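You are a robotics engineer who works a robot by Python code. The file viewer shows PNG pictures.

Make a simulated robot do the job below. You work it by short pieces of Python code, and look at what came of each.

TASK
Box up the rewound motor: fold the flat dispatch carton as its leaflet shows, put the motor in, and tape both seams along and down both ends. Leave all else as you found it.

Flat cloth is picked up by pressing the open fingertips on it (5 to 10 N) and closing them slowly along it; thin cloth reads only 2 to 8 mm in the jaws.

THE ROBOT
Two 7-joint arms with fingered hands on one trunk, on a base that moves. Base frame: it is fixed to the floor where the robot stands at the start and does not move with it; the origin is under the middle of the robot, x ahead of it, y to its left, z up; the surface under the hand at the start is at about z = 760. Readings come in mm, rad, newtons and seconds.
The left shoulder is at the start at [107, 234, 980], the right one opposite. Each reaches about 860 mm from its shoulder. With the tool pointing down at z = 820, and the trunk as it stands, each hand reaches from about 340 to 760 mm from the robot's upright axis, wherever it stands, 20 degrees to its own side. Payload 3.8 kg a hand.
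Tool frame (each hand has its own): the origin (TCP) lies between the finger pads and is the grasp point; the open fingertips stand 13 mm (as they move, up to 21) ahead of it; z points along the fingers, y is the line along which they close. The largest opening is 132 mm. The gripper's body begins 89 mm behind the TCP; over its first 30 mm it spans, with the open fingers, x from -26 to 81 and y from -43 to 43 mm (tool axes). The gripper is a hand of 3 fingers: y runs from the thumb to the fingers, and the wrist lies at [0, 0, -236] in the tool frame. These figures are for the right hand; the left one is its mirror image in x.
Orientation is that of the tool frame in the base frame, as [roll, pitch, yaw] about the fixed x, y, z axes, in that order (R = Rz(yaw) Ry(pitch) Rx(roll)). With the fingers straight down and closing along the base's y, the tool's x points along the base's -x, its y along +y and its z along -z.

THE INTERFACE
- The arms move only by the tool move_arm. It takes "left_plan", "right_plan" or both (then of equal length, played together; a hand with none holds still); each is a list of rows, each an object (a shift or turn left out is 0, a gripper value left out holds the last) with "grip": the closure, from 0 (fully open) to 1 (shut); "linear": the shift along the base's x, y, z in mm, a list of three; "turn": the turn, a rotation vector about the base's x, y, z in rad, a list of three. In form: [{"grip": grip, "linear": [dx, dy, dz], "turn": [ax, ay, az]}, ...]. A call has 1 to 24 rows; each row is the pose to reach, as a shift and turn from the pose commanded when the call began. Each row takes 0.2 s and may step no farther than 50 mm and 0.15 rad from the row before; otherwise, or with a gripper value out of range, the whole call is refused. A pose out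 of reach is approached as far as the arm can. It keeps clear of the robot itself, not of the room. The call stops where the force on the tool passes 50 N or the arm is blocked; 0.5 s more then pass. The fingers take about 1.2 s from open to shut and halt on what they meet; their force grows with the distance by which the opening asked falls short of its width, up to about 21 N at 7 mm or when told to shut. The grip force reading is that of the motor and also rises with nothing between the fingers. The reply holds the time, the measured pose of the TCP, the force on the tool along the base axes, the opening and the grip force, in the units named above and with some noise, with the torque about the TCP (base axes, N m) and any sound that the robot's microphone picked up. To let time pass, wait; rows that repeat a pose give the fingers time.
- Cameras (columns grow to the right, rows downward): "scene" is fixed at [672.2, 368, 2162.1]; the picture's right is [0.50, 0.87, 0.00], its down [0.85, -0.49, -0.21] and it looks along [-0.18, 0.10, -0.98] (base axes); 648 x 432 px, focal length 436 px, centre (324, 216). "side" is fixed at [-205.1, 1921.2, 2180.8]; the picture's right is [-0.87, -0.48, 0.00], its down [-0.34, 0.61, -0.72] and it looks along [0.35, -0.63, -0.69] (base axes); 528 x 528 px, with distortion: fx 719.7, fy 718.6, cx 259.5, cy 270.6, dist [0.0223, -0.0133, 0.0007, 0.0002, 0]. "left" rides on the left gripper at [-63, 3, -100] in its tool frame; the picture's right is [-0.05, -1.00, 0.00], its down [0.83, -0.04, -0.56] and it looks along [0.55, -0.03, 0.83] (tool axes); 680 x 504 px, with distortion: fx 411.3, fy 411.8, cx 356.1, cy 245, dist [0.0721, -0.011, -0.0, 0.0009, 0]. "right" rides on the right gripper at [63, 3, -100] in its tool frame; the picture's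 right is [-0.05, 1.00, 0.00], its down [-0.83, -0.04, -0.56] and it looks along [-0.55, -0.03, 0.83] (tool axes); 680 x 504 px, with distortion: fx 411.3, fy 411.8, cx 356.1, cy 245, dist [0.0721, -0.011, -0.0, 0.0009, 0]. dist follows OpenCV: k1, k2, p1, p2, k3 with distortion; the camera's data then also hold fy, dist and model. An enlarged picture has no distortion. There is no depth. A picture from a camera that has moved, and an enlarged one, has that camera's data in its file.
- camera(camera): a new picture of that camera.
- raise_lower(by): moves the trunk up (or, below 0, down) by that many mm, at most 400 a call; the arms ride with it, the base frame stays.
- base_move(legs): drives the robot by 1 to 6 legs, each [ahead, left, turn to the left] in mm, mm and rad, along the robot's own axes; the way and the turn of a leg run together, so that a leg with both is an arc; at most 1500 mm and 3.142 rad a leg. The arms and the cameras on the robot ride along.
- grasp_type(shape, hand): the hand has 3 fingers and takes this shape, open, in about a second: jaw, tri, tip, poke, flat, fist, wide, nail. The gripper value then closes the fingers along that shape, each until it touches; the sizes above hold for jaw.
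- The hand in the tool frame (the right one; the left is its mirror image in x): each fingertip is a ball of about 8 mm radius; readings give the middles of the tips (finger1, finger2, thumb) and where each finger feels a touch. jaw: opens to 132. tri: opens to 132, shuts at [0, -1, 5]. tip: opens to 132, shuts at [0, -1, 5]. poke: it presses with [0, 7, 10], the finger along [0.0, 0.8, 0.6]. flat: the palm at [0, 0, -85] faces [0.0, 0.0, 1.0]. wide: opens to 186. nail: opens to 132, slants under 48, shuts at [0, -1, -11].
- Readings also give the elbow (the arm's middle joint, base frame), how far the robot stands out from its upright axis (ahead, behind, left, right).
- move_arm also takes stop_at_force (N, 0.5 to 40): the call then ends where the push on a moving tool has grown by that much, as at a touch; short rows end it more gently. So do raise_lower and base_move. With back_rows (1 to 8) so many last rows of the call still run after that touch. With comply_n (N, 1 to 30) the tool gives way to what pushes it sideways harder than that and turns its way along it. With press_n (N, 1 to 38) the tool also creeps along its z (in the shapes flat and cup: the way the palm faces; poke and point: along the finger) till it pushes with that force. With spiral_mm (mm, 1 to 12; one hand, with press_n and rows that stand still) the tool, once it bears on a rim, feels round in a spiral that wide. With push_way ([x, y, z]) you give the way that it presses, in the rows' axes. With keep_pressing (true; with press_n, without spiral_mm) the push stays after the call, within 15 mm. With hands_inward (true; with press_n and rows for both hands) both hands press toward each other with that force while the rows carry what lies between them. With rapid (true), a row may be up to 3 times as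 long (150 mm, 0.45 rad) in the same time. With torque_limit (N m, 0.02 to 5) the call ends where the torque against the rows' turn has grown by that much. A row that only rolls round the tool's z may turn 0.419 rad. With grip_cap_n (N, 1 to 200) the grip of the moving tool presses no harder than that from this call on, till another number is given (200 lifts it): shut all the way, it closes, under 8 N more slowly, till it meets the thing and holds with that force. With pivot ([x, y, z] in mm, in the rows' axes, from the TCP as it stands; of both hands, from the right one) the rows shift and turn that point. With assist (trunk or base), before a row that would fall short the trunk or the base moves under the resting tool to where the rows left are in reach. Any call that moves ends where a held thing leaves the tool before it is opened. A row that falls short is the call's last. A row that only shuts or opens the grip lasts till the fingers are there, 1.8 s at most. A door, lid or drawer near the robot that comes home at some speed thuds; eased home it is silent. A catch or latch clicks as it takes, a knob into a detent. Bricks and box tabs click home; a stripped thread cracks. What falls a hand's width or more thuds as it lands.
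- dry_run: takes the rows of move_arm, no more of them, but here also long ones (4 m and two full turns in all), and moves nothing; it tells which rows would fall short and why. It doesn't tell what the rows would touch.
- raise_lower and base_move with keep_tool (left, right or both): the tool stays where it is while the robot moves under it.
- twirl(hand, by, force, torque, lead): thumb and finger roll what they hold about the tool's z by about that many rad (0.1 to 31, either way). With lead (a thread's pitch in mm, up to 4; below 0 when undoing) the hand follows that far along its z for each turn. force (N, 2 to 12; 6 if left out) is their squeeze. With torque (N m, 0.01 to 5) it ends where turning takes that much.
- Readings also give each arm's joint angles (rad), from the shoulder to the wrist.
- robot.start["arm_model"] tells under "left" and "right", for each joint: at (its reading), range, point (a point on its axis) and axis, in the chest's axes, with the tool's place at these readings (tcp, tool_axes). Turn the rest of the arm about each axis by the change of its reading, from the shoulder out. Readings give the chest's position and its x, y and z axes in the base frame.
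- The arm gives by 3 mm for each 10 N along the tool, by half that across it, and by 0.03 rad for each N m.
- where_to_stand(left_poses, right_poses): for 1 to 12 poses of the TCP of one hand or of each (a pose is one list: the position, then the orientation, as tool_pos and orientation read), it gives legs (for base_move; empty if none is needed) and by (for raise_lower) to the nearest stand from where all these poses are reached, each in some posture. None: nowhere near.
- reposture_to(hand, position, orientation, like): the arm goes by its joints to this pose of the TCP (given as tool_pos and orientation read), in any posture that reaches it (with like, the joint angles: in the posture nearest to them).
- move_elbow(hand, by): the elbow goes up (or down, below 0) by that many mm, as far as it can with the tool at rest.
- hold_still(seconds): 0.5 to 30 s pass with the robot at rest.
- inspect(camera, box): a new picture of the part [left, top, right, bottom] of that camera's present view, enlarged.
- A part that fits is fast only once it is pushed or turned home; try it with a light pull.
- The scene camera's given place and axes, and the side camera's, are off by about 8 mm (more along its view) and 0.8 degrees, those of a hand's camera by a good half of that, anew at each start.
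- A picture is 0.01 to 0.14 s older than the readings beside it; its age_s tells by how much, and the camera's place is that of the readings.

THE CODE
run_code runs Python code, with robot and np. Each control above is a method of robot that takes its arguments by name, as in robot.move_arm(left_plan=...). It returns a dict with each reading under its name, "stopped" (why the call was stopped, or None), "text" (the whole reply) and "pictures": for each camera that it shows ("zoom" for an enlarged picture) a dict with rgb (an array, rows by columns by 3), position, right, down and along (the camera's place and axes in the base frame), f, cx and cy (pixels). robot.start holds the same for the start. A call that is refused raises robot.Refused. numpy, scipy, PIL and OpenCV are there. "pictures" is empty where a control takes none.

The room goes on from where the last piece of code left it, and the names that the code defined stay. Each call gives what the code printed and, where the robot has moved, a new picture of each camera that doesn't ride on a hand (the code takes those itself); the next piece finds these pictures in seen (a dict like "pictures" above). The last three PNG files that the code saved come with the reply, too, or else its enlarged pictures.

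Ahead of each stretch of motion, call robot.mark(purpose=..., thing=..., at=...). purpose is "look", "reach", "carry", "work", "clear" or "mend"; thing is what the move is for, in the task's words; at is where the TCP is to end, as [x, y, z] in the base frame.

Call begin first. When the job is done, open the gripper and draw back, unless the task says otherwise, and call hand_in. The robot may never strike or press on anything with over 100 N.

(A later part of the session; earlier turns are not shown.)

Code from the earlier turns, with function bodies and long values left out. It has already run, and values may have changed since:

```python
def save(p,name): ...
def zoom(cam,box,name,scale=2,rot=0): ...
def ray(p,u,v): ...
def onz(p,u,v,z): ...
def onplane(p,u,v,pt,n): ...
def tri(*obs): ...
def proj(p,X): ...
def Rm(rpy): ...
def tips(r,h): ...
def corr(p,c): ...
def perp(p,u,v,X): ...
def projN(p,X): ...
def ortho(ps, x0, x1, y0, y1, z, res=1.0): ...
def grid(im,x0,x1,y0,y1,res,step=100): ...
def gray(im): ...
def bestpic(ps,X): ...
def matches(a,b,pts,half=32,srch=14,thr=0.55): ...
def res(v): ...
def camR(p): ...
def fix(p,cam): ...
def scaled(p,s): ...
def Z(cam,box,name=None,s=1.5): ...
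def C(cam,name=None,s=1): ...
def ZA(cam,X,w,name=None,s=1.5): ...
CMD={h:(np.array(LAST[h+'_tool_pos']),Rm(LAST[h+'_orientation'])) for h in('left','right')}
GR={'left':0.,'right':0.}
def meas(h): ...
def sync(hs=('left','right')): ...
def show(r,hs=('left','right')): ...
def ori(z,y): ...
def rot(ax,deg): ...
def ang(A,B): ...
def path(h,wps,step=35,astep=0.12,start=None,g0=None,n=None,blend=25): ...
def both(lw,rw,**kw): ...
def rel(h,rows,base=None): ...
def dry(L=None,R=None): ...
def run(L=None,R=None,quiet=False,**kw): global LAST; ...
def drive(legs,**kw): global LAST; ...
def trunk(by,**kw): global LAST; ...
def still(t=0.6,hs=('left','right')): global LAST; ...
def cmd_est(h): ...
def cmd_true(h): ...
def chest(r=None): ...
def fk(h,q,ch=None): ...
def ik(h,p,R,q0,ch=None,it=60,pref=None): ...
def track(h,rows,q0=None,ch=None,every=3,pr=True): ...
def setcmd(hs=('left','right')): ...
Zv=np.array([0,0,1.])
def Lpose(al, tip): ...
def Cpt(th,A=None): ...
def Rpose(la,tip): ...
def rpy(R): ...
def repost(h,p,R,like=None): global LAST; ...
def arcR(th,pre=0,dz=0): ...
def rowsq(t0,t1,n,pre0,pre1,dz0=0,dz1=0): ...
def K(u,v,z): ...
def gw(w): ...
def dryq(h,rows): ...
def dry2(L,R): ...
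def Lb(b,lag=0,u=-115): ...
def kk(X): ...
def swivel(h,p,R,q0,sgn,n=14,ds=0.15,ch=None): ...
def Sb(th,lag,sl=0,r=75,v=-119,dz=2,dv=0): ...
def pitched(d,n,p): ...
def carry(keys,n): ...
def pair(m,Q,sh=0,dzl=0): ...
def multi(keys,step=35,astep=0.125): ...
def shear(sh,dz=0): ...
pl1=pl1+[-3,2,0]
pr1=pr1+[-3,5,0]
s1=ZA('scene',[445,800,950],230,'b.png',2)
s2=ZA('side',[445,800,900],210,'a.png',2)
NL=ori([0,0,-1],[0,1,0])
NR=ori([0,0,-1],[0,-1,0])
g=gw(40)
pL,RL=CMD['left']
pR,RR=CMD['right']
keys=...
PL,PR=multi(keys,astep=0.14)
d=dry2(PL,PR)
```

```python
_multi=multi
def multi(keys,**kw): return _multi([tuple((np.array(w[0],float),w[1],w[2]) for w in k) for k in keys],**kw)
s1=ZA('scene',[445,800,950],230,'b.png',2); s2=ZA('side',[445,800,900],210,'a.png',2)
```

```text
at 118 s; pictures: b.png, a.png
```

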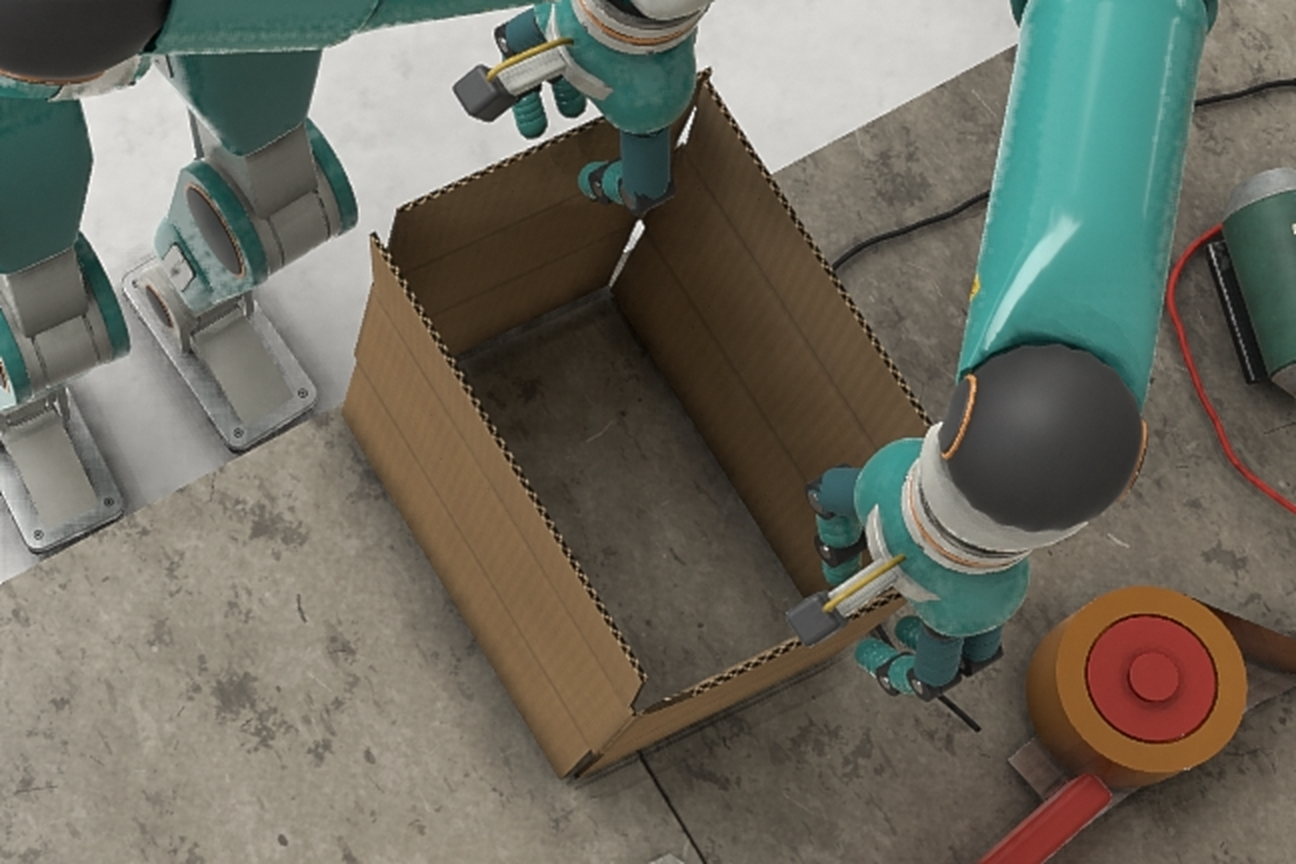

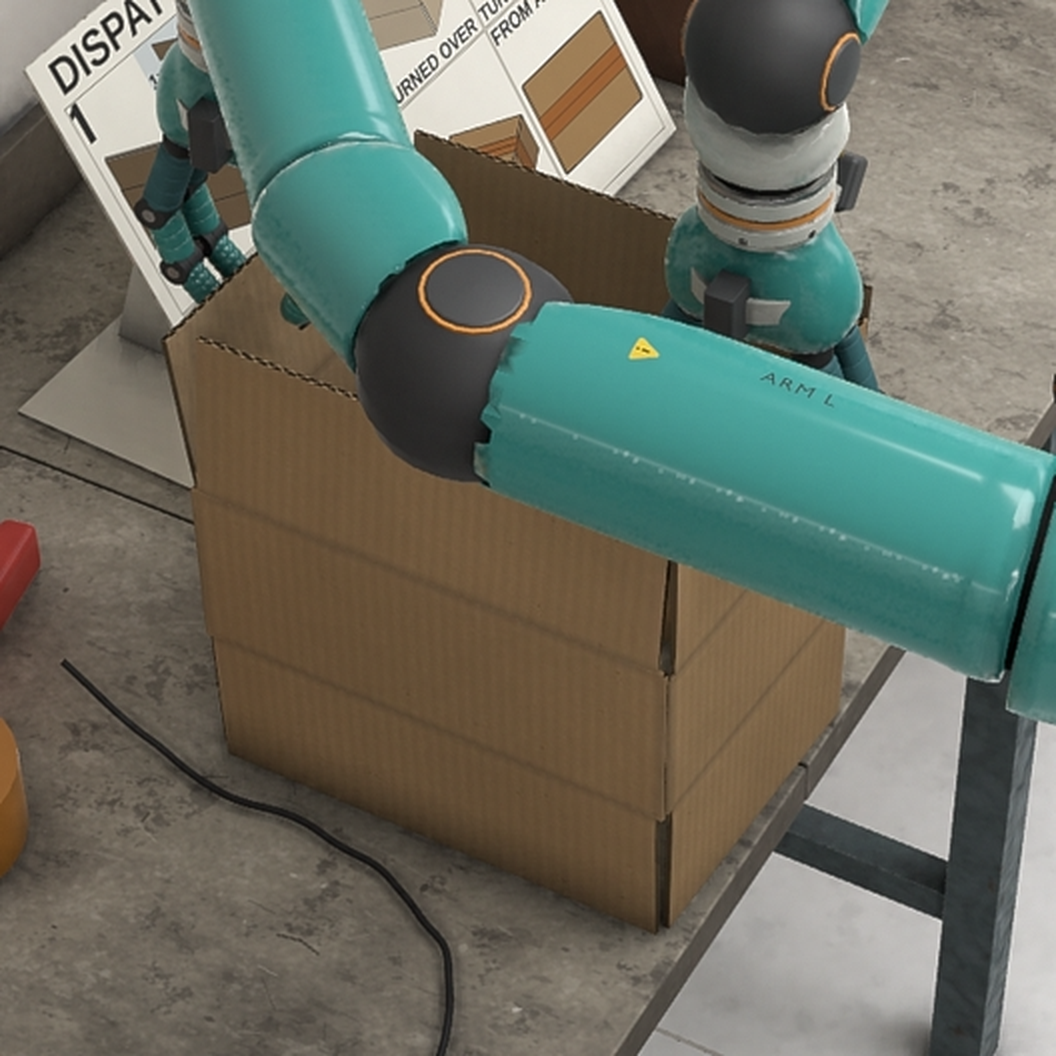

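```python
keys=[((pL+[0,0,50],RL,g),(pR+[0,0,50],RR,g)),
      (([535,885,1075],rot(Zv,50)@RL,g),([350,740,1075],rot(Zv,50)@RR,g)),
      (([443,890,1068],NL,g),([443,703,1062],NR,g)),
      (([443,890,1028],NL,g),([443,703,1016],NR,g))]
PL,PR=multi(keys,astep=0.14); d=dry2(PL,PR); print(len(PL),d)
if d==['every row is in reach']:
    r=run(PL,PR)
    print(tips(r,'left'),tips(r,'right'))
s1=ZA('scene',[445,800,950],230,'b.png',2); cl=C('left','a.png',1.5)
```

```text
14 ['every row is in reach']
t 121.1 stopped: None
  left [ 442.7  890.1 1028.4] z [0.01, 0.01, -1.0] y [0.0, 1.0, 0.01] F [0.0, 0.1, 0.6] T [0.02, 0.0, -0.01] w 39.0 gf 0.0 
      q [1.625, 1.012, -1.121, 1.815, -1.447, 1.691, -0.41] elb [297.0, 1147.2, 1225.7]
  right [ 444.5  703.7 1017.7] z [0.0, 0.01, -1.0] y [-0.0, -1.0, -0.01] F [0.0, 0.2, -1.0] T [0.01, 0.0, 0.02] w 41.6 gf 0.0 
      q [2.042, 0.752, -1.637, 1.656, -1.196, 1.33, -0.323] elb [326.2, 432.6, 1313.2]
  > left joints allow a turn about the tool's z of: [2.443, -3.491]
  > right joints allow a turn about the tool's z of: [4.014, -2.618]
[[ 455.1  918.  1023.4]
 [ 430.8  918.3 1022.4]
 [ 443.2  861.4 1024.1]] [[ 456.2  675.8 1012. ]
 [ 432.6  675.  1012.8]
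 [ 444.1  732.8 1014.4]]
at 121 s; pictures: scene, side, b.png, a.png
```

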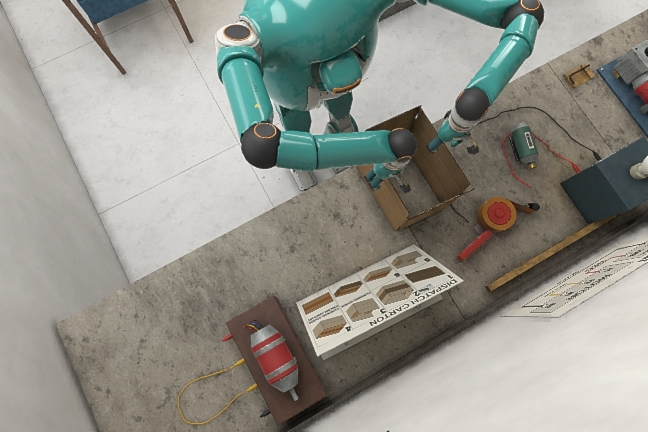

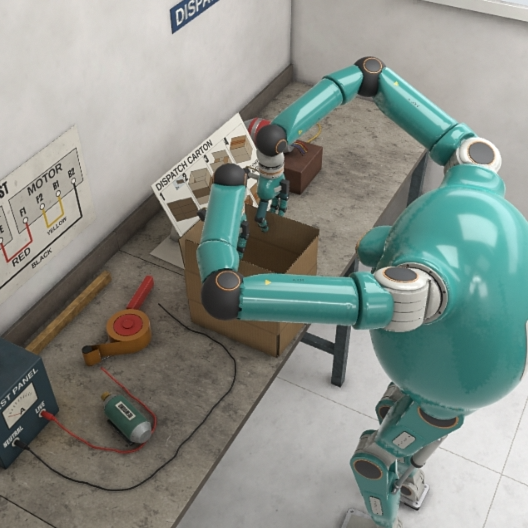

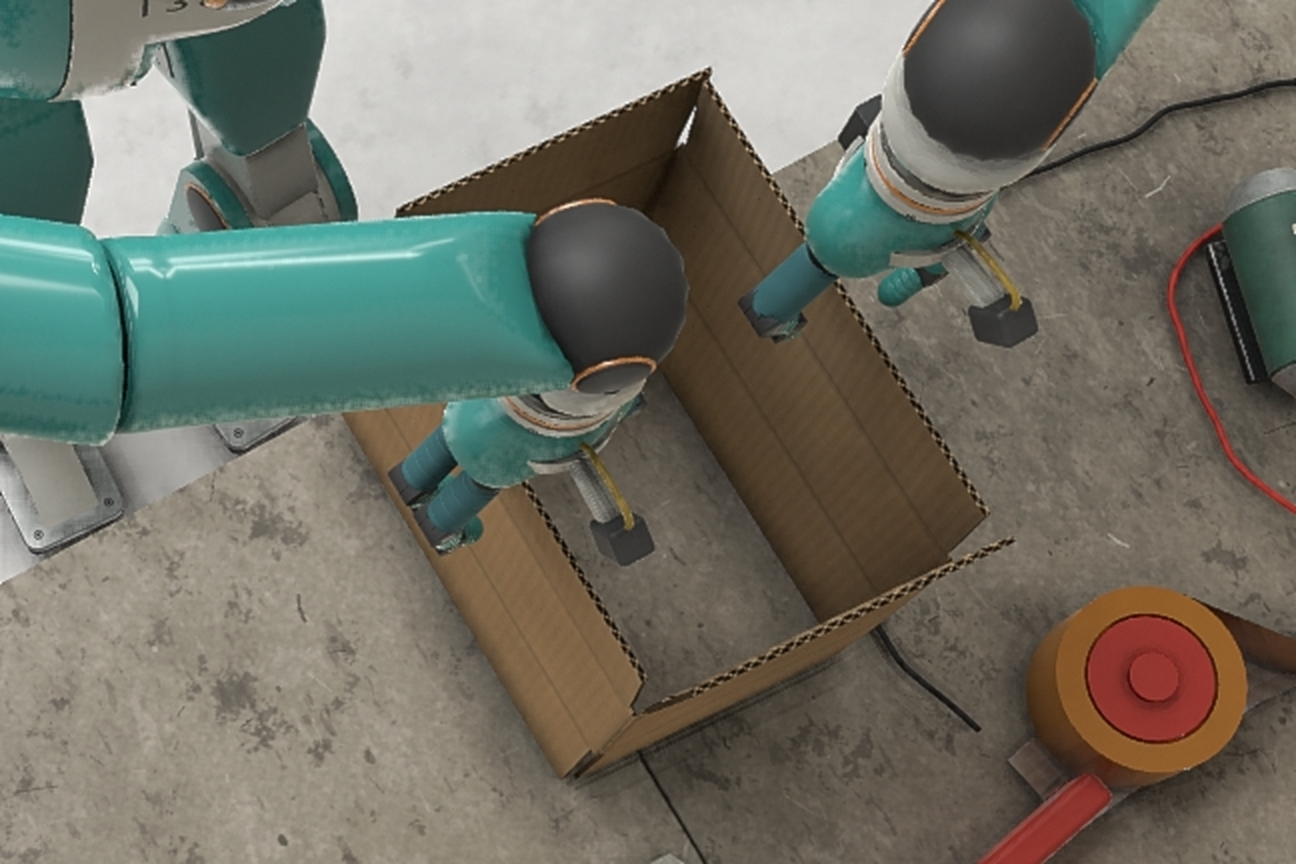

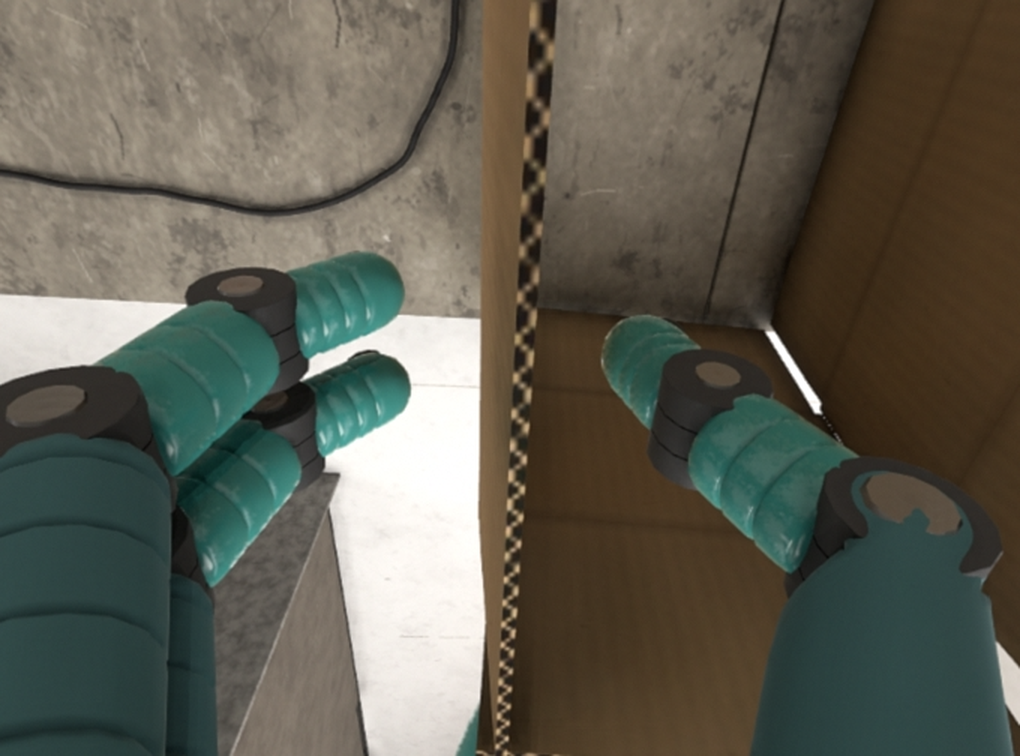

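```python
print(CMD, GR)
pb=ZA('scene',[445,800,950],230,'b.png',2); pa=ZA('side',[445,800,900],210,'a.png',2)
```

```text
{'left': (array([ 443.,  890., 1028.]), array([[-1.,  0.,  0.],
       [ 0.,  1.,  0.],
       [ 0.,  0., -1.]])), 'right': (array([ 443.,  703., 1016.]), array([[ 1.,  0.,  0.],
       [ 0., -1.,  0.],
       [ 0.,  0., -1.]]))} {'left': 0.696969696969697, 'right': 0.696969696969697}
at 121 s; pictures: b.png, a.png
```

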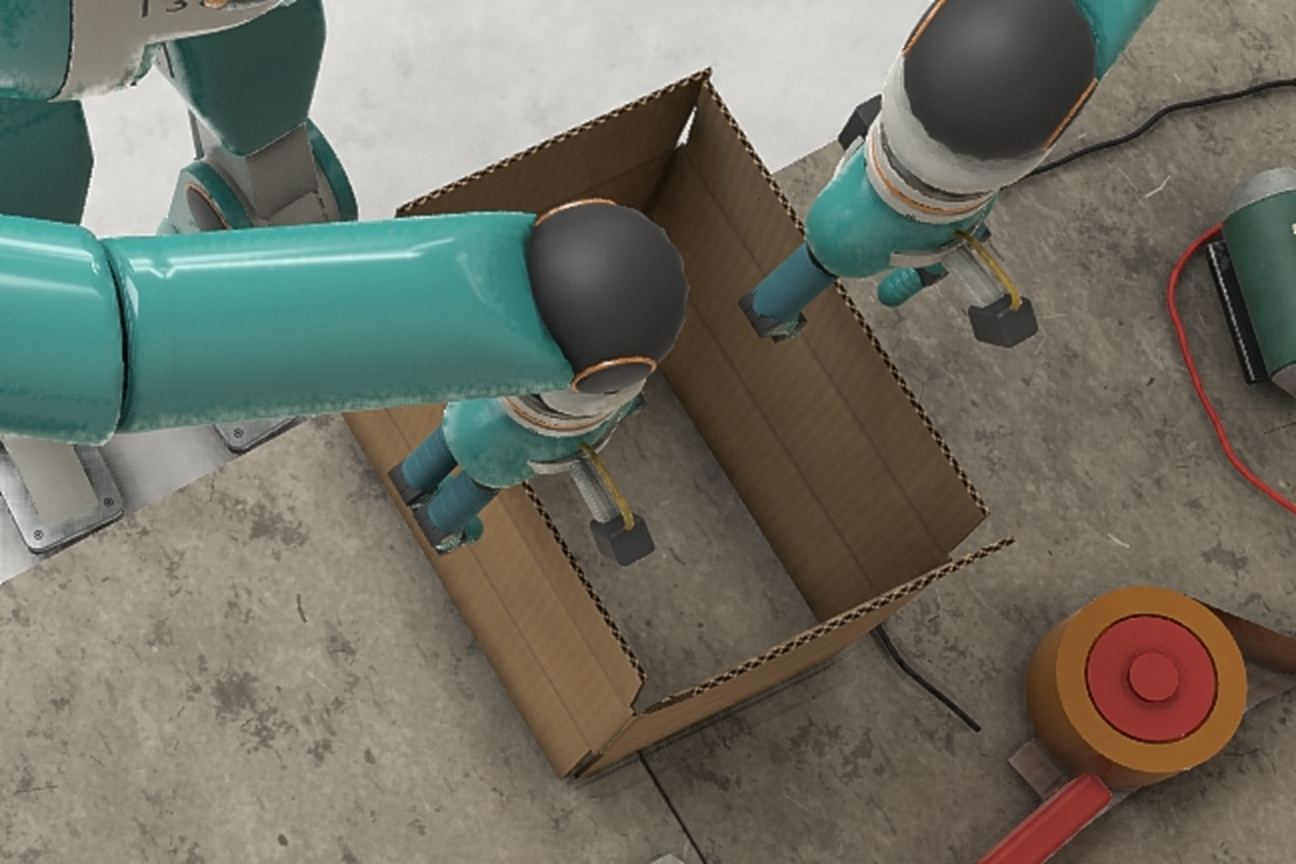

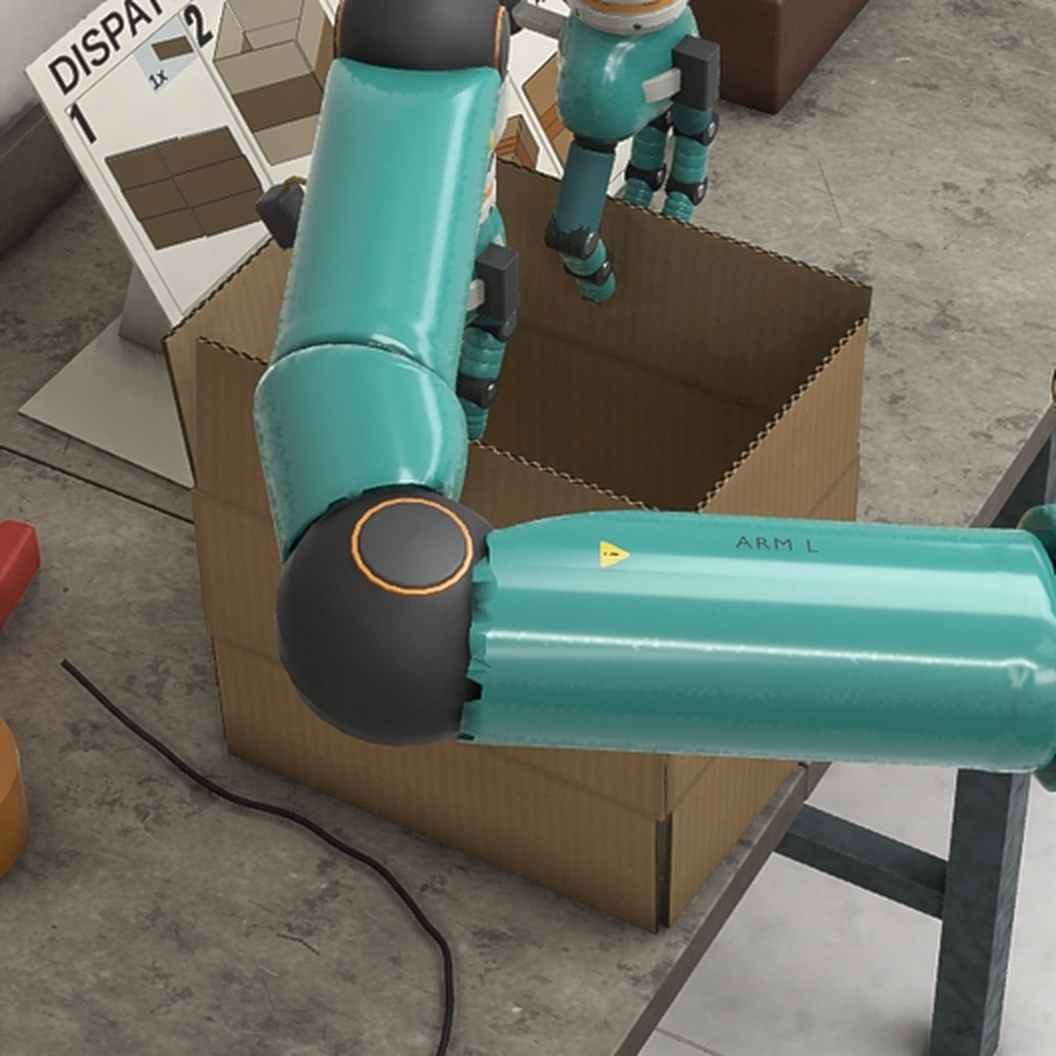

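```python
g=GR['left']
keys=[(((443,904,1028),NL,g),((443,691,1016),NR,g)),
      (((443,930,1025),NL,g),((443,683,1016),NR,g)),
      (((443,952,1019),NL,g),((443,676,1016),NR,g))]
PL,PR=multi(keys,step=10,astep=0.1)
print(len(PL),dry2(PL,PR))
robot.mark(purpose="work",thing="carton long flaps (spread them)",at=[443,952,1019])
r=run(PL,PR)
pb=ZA('scene',[445,800,950],230,'b.png',2); pa=ZA('side',[445,800,900],210,'a.png',2)
```

```text
7 ['every row is in reach']
t 122.9 stopped: None
  left [ 442.8  949.8 1020.2] z [0.0, -0.0, -1.0] y [0.01, 1.0, -0.0] F [0.7, -5.7, 4.0] T [-0.17, 0.01, 0.04] w 41.9 gf 0.1 
      q [1.548, 1.162, -1.094, 1.847, -1.442, 1.669, -0.545] elb [267.7, 1190.3, 1222.4]
  right [ 442.   677.5 1016.4] z [0.0, 0.01, -1.0] y [-0.0, -1.0, -0.01] F [0.5, 5.1, 0.7] T [0.08, 0.0, 0.01] w 41.3 gf 0.1 
      q [2.028, 0.826, -1.639, 1.709, -1.208, 1.325, -0.344] elb [318.1, 409.4, 1312.0]
  > left_touch: [-, -, [0.5, -26.0, 6.8]]
  > right_touch: [-, -, [-0.5, -26.3, 6.9]]
  > left joints allow a turn about the tool's z of: [2.443, -3.491]
  > right joints allow a turn about the tool's z of: [3.84, -2.618]
at 123 s; pictures: scene, side, b.png, a.png
```

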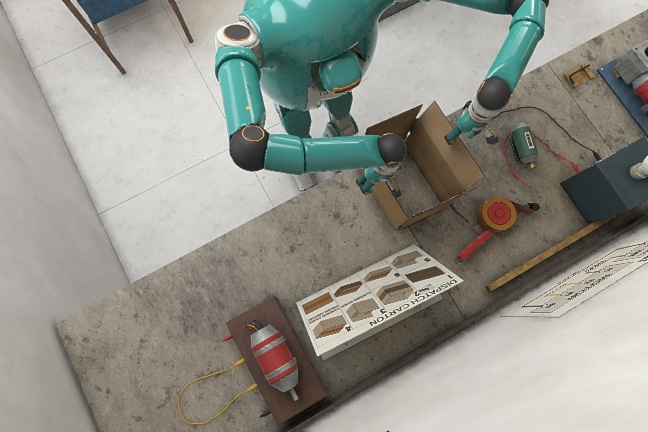

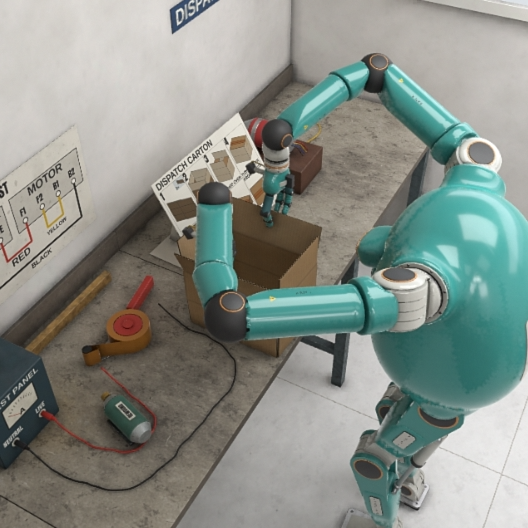

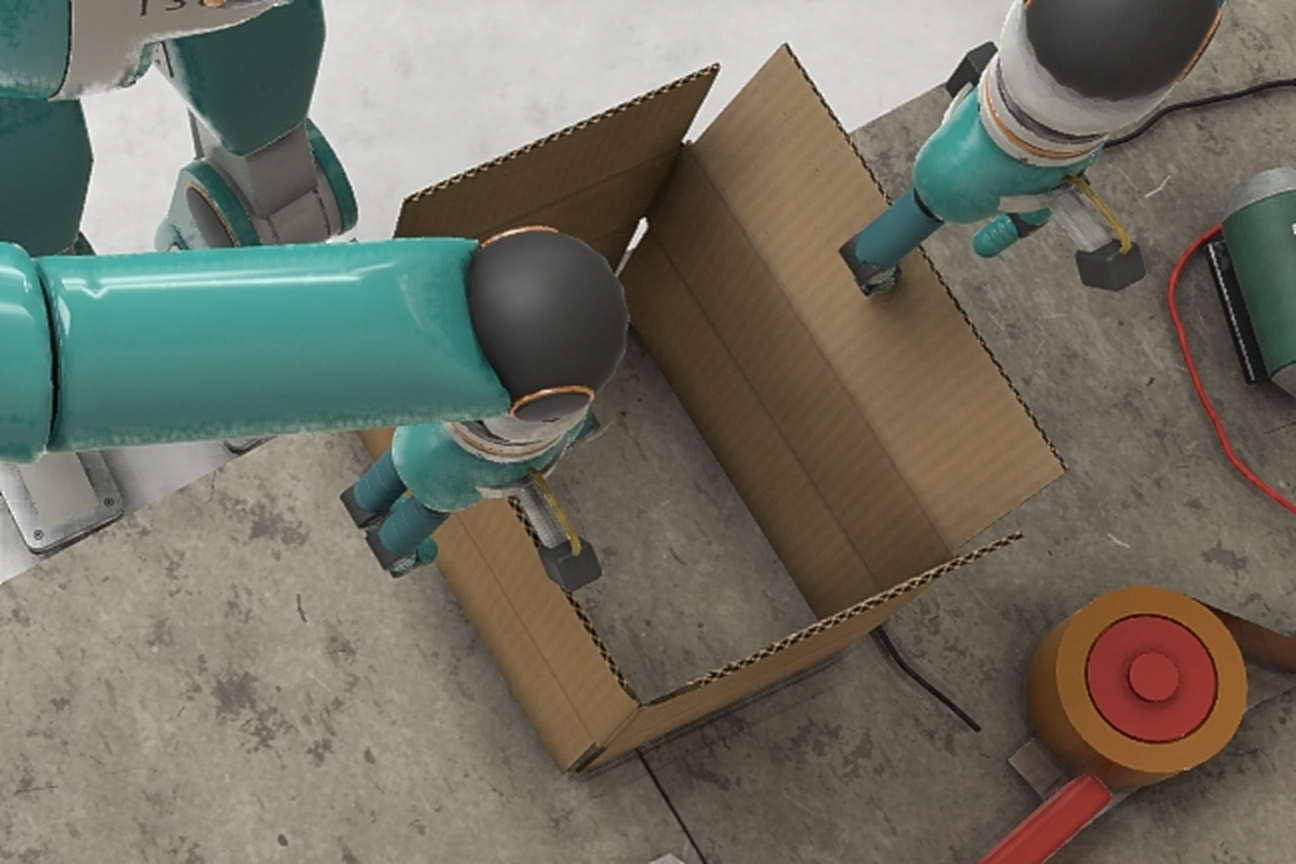

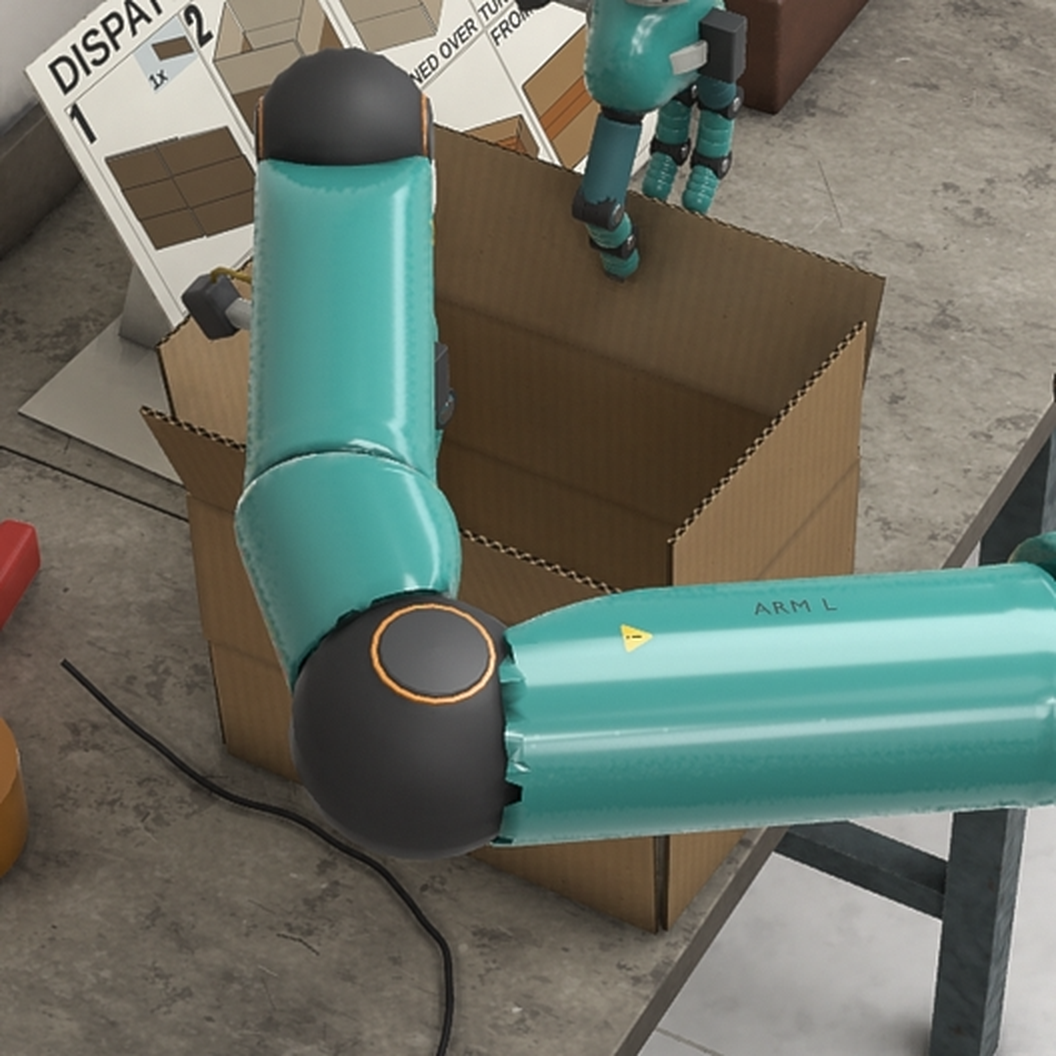

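```python
print('hinge',onz(pb,692,145,951).round(),onz(pb,955,556,951).round())
print('tip far',tri((pb,1066,468),(pa,141,408)))
for z in (1025,1030,1035): print(z,onz(pb,786,44,z).round(),onz(pb,1066,468,z).round())
print('near flap',tri((pb,718,66),(pa,672,540)), tri((pb,404,200),(pa,864,323)))
print('right flap near tip',onz(pa,884,277,1036).round())
print('far flap',onz(pb,1020,536,1041).round(),onz(pb,640,704,1041).round())
```

```text
hinge [319. 904. 951.] [577. 903. 951.]
tip far (array([ 573.9,  935.4, 1038.3]), [0.9, 0.9])
1025 [ 317.  942. 1025.] [ 572.  942. 1025.]
1030 [ 318.  939. 1030.] [ 572.  939. 1030.]
1035 [ 320.  937. 1035.] [ 573.  937. 1035.]
near flap (array([ 315.5,  897.5, 1041. ]), [0.2, 0.2]) (array([ 302.7,  724.7, 1042.1]), [0.3, 0.3])
right flap near tip [ 312.  683. 1036.]
far flap [ 591.  895. 1041.] [ 573.  694. 1041.]
at 123 s; pictures: none, as the robot has not moved
```

```python
BALL={'right':np.array([[12,8,5],[-12,8,5],[0,-9,4.]]),'left':np.array([[-12,8,5],[12,8,5],[0,-9,4.]])}
def flap_tcp(h,R,hinge,inw,phi,s,gap=0,balls=None):
    "TCP that makes the shut tips touch the outer face of a flap at angle phi (deg from up, inward +)"
    inw=np.array(inw,float); inw/=np.linalg.norm(inw); a=np.radians(phi)
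    u=inw*np.sin(a)+Zv*np.cos(a); n=-inw*np.cos(a)+Zv*np.sin(a)
    b=(BALL[h] if balls is None else balls)@R.T
    d=10+gap-(b@n).min()
    return np.array(hinge,float)+u*s+n*d
g=GR['left']
RLt=lambda t: rot([0,1,0],t)@NL     # t>0: wrist toward +x
RRt=lambda t: rot([0,1,0],-t)@NR    # t>0: wrist toward -x
print(RLt(10)[:,2],RRt(10)[:,2])
HF=np.array([572,809-8,951.]); HN=np.array([314,809+8,951.])
pL0=flap_tcp('left',RLt(0),HF,[-1,0,0],-8,76,gap=10); pR0=flap_tcp('right',RRt(8),HN,[1,0,0],-2,76,gap=10)
print(pL0,pR0)
keys=[(((443,958,1017),NL,g),((443,672,1015),NR,g)),
      (((443,920,1028),NL,g),((443,697,1018),NR,g)),
      (((450,916,1066),NL,g),((436,700,1066),NR,g)),
      (((540,855,1075),NL,0.95),((350,765,1075),RRt(4),0.95)),
      (((pL0[0]-4,pL0[1]+4,1066),RLt(0),1),((pR0[0]+2,pR0[1]-4,1066),RRt(8),1)),
      ((pL0,RLt(0),1),(pR0,RRt(8),1))]
PL,PR=multi(keys,step=25,astep=0.1)
print(len(PL),dry2(PL,PR))
qL=track('left',PL);qR=track('right',PR)
```

```text
[-0.2  0.  -1. ] [ 0.2  0.  -1. ]
[ 613.5  801.  1021.9] [ 278.9  817.  1025.8]
14 ['every row is in reach']
l 0 [ 443.  941. 1022.] [1.6, 1.16, -1.16, 1.85, -1.42, 1.64, -0.52] err 0 0.0 elb [ 270. 1184. 1234.] wr [ 443.  941. 1258.]
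l 3 [ 451.  915. 1066.] [1.81, 1.12, -1.3, 1.77, -1.3, 1.62, -0.52] err 0 0.0 elb [ 278. 1159. 1279.] wr [ 451.  915. 1302.]
l 6 [ 510.  875. 1072.] [1.93, 0.92, -1.45, 1.45, -1.26, 1.59, -0.64] err 0 0.0 elb [ 310. 1097. 1294.] wr [ 510.  875. 1308.]
l 9 [ 568.  835. 1071.] [1.98, 0.67, -1.54, 1.04, -1.21, 1.59, -0.81] err 0 0.0 elb [ 334. 1019. 1292.] wr [ 568.  835. 1308.]
l 12 [ 611.  803. 1046.] [1.96, 0.39, -1.59, 0.55, -1.2, 1.61, -1.02] err 0 0.0 elb [ 344.  935. 1260.] wr [ 611.  803. 1282.]
l 13 [ 613.  801. 1022.] [1.93, 0.38, -1.6, 0.56, -1.2, 1.57, -1.02] err 0 0.0 elb [ 346.  934. 1248.] wr [ 614.  801. 1258.]
r 0 [ 443.  683. 1016.] [2.03, 0.8, -1.64, 1.7, -1.21, 1.34, -0.34] err 0 0.0 elb [ 321.  417. 1312.] wr [ 443.  683. 1253.]
r 3 [ 435.  701. 1066.] [2.1, 0.79, -1.58, 1.66, -1.13, 1.42, -0.33] err 0 0.0 elb [ 314.  429. 1334.] wr [ 435.  701. 1302.]
r 6 [ 379.  743. 1072.] [2.18, 0.73, -1.55, 1.81, -1.14, 1.37, -0.1] err 0 0.0 elb [ 310.  453. 1353.] wr [ 368.  743. 1308.]
r 9 [ 322.  785. 1071.] [2.25, 0.62, -1.51, 1.92, -1.17, 1.33, 0.14] err 0 0.0 elb [ 305.  492. 1368.] wr [ 299.  785. 1307.]
r 12 [ 280.  815. 1047.] [2.27, 0.49, -1.49, 1.98, -1.24, 1.28, 0.34] err 0 0.0 elb [ 305.  534. 1366.] wr [ 247.  815. 1281.]
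r 13 [ 279.  817. 1026.] [2.24, 0.46, -1.52, 1.99, -1.29, 1.26, 0.37] err 0 0.0 elb [ 311.  541. 1354.] wr [ 246.  817. 1260.]
at 123 s; pictures: scene, side
```

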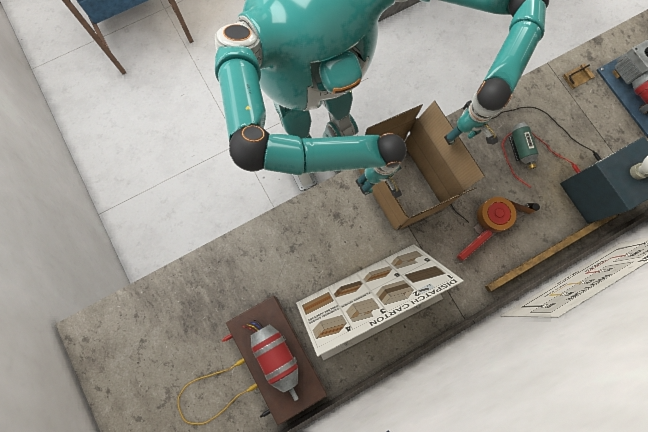

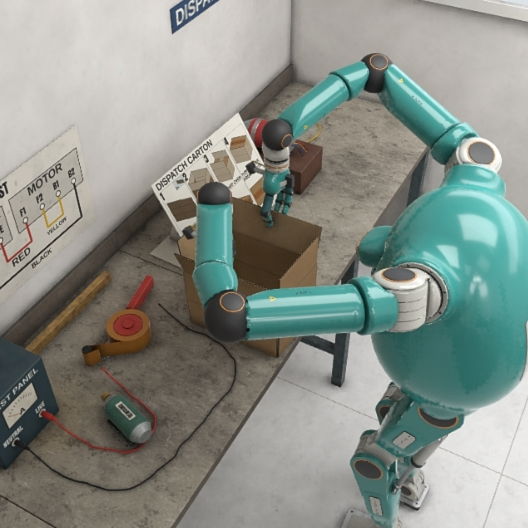

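```python
A_=lambda *a: np.array(a,float)
PL=[(A_(443,958,1017),NL,g),(A_(443,940,1023),NL,g),(A_(443,921,1028),NL,g),(A_(444,917,1048),NL,g),(A_(452,912,1070),NL,g)]
PR=[(A_(443,672,1015),NR,g),(A_(443,684,1016),NR,g),(A_(443,697,1019),NR,g),(A_(442,699,1044),NR,g),(A_(434,704,1070),NR,g)]
lw=[((540,855,1078),NL,0.95),((pL0[0]-2,pL0[1]+4,1070),RLt(0),1),((pL0[0],pL0[1],1050),RLt(0),1),(pL0,RLt(0),1)]
rw=[((350,765,1078),RRt(4),0.95),((pR0[0]+2,pR0[1]-4,1070),RRt(8),1),((pR0[0],pR0[1],1050),RRt(8),1),(pR0,RRt(8),1)]
PL2=path('left',lw,start=PL[-1][:2],g0=g,n=11); PR2=path('right',rw,start=PR[-1][:2],g0=g,n=11)
for a,b in zip(PL2,PR2): print(a[0].round(),b[0].round())
print(dry2(PL+PL2,PR+PR2))
robot.mark(purpose="reach",thing="carton short flaps",at=[float(x) for x in pL0])
r=run(PL+PL2,PR+PR2,stop_at_force=None) if False else run(PL+PL2,PR+PR2)
pb=ZA('scene',[445,800,950],230,'b.png',2); pa=ZA('side',[445,800,900],210,'a.png',2)
```

```text
[ 470.  900. 1072.] [ 417.  716. 1072.]
[ 489.  888. 1073.] [ 400.  729. 1073.]
[ 507.  876. 1075.] [ 383.  741. 1075.]
[ 525.  864. 1077.] [ 366.  754. 1077.]
[ 544.  852. 1078.] [ 348.  766. 1078.]
[ 562.  840. 1076.] [ 331.  778. 1076.]
[ 579.  827. 1074.] [ 314.  790. 1074.]
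[ 597.  815. 1072.] [ 296.  802. 1072.]
[ 612.  804. 1065.] [ 281.  813. 1068.]
[ 613.  801. 1044.] [ 279.  817. 1047.]
[ 613.  801. 1022.] [ 279.  817. 1026.]
['every row is in reach']
t 127.0 stopped: None
  left [ 613.7  799.3 1021.7] z [0.0, 0.01, -1.0] y [0.01, 1.0, 0.01] F [-0.1, 0.5, 0.4] T [0.02, -0.02, -0.02] w 0.2 gf 20.9 
      q [1.836, 0.344, -1.223, 0.527, -1.578, 1.684, -1.016] elb [347.3, 930.2, 1223.4]
  right [ 277.8  817.  1024.8] z [0.14, 0.01, -0.99] y [-0.0, -1.0, -0.01] F [0.2, -0.2, 0.2] T [-0.01, 0.0, -0.02] w 0.0 gf 21.1 
      q [2.3, 0.469, -1.578, 1.995, -1.251, 1.182, 0.353] elb [300.7, 544.8, 1374.7]
  > left joints allow a turn about the tool's z of: [1.92, -4.014]
  > right joints allow a turn about the tool's z of: [3.316, -3.316]
at 127 s; pictures: scene, side, b.png, a.png
```

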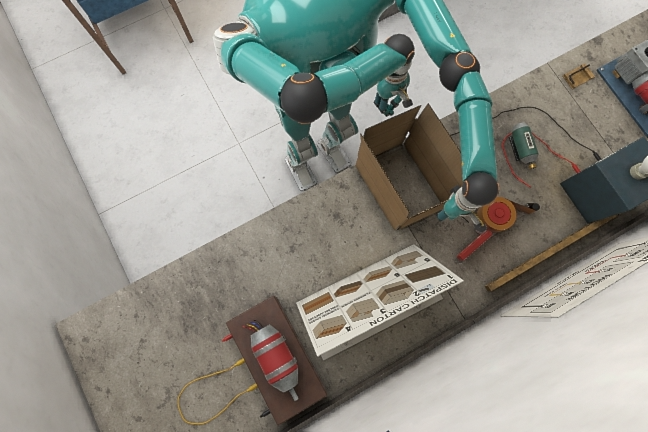

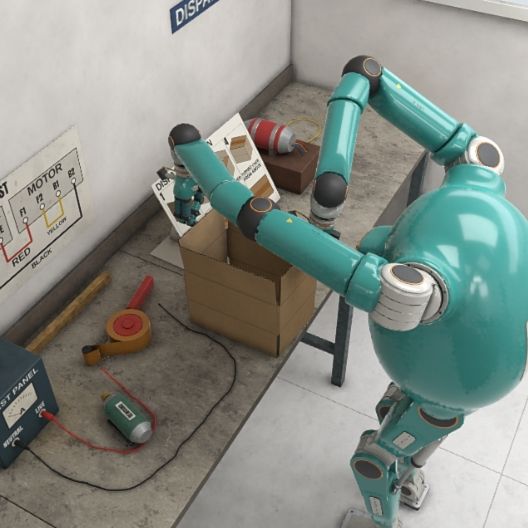

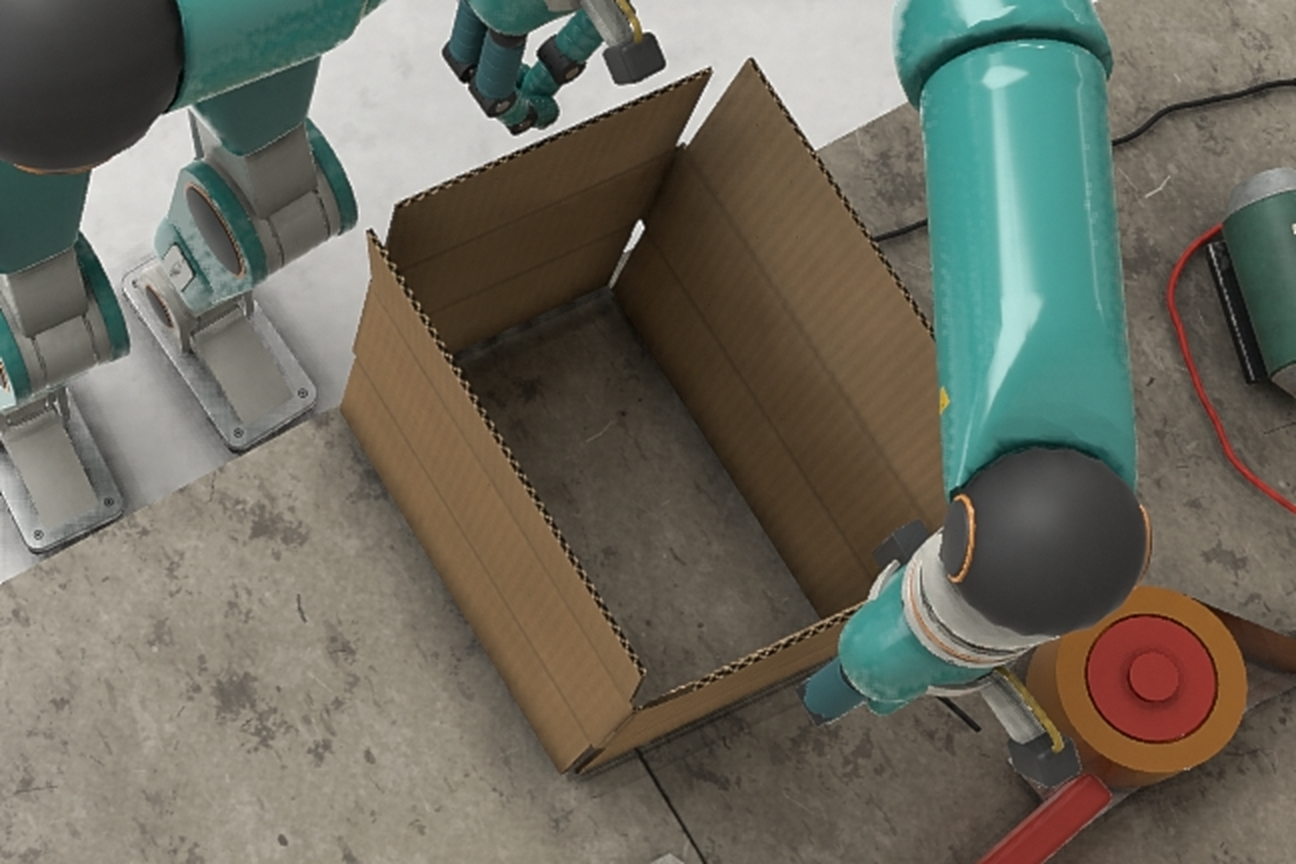

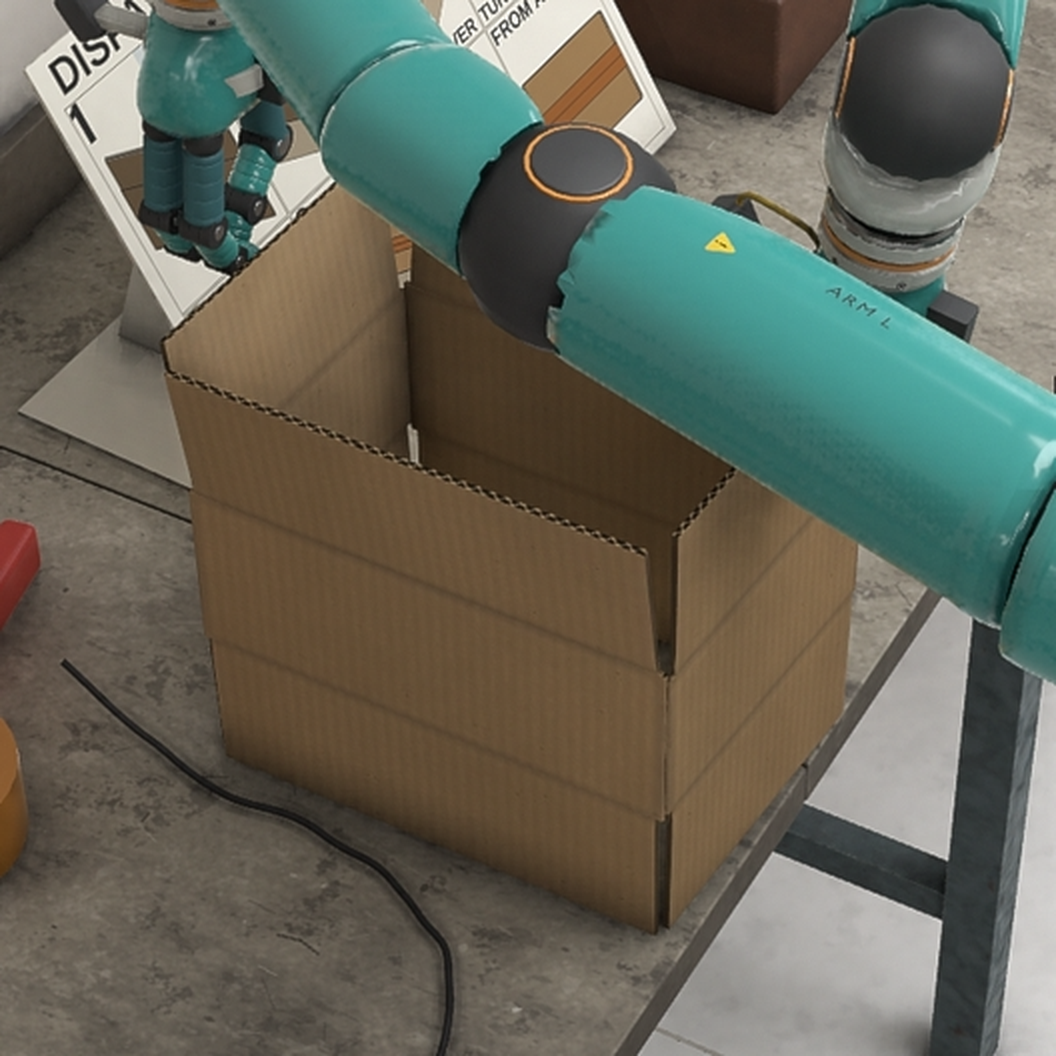

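```python
for nm,uv in dict(B=(686,146),D=(636,708),C=(386,258)).items(): print(nm,onz(pb,*uv,951).round())
HF=np.array([572,808-8,951.]); HN=np.array([313,810+8,951.])
def short_rows(phis,sF,sN,tF,tN):
    L=[];R=[]
    for ph,a,b,c,d in zip(phis,sF,sN,tF,tN):
        off=np.interp(ph,[0,90],[5,0])
        L.append((flap_tcp('left',RLt(c),HF,[-1,0,0],ph-off,a),RLt(c),1.0))
        R.append((flap_tcp('right',RRt(d),HN,[1,0,0],ph,b),RRt(d),1.0))
    return L,R
ph=np.linspace(-2,88,11)
PL,PR=short_rows(ph,np.linspace(76,62,11),np.linspace(74,60,11),np.linspace(0,10,11),np.linspace(8,10,11))
for a,b in zip(PL,PR): print(a[0].round(),b[0].round())
print(dry2(PL,PR))
robot.mark(purpose="work",thing="carton short flaps (fold in)",at=[float(x) for x in PL[-1][0]])
r=run(PL,PR)
pb=ZA('scene',[445,800,950],230,'b.png',2); pa=ZA('side',[445,800,900],210,'a.png',2)
```

```text
B [318. 901. 951.]
D [566. 718. 951.]
C [296. 729. 951.]
[ 602.  800. 1024.] [ 288.  818. 1024.]
[ 591.  800. 1026.] [ 299.  818. 1026.]
[ 579.  800. 1027.] [ 311.  818. 1026.]
[ 567.  800. 1026.] [ 322.  818. 1024.]
[ 555.  800. 1023.] [ 333.  818. 1020.]
[ 544.  800. 1018.] [ 343.  818. 1015.]
[ 534.  800. 1011.] [ 352.  818. 1007.]
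[ 525.  800. 1001.] [360. 818. 999.]
[518. 800. 991.] [366. 818. 989.]
[513. 800. 979.] [370. 818. 978.]
[511. 800. 970.] [372. 818. 970.]
['every row is in reach']
t 129.7 stopped: None
  left [510.6 797.8 973.6] z [-0.17, -0.0, -0.99] y [0.0, 1.0, -0.0] F [1.5, -1.2, 9.0] T [-0.01, -0.02, 0.01] w 0.2 gf 20.8 
      q [1.669, 0.578, -1.189, 1.173, -1.466, 1.733, -0.625] elb [349.8, 1020.9, 1189.5]
  right [371.6 820.  973.7] z [0.18, 0.01, -0.98] y [0.0, -1.0, -0.01] F [-1.6, 0.7, 5.7] T [-0.01, 0.0, 0.01] w 0.0 gf 21.2 
      q [2.178, 0.438, -1.707, 1.784, -1.377, 1.136, 0.161] elb [325.7, 543.2, 1324.2]
  > left joints allow a turn about the tool's z of: [2.269, -3.665]
  > right joints allow a turn about the tool's z of: [4.014, -3.142]
at 130 s; pictures: scene, side, b.png, a.png
```

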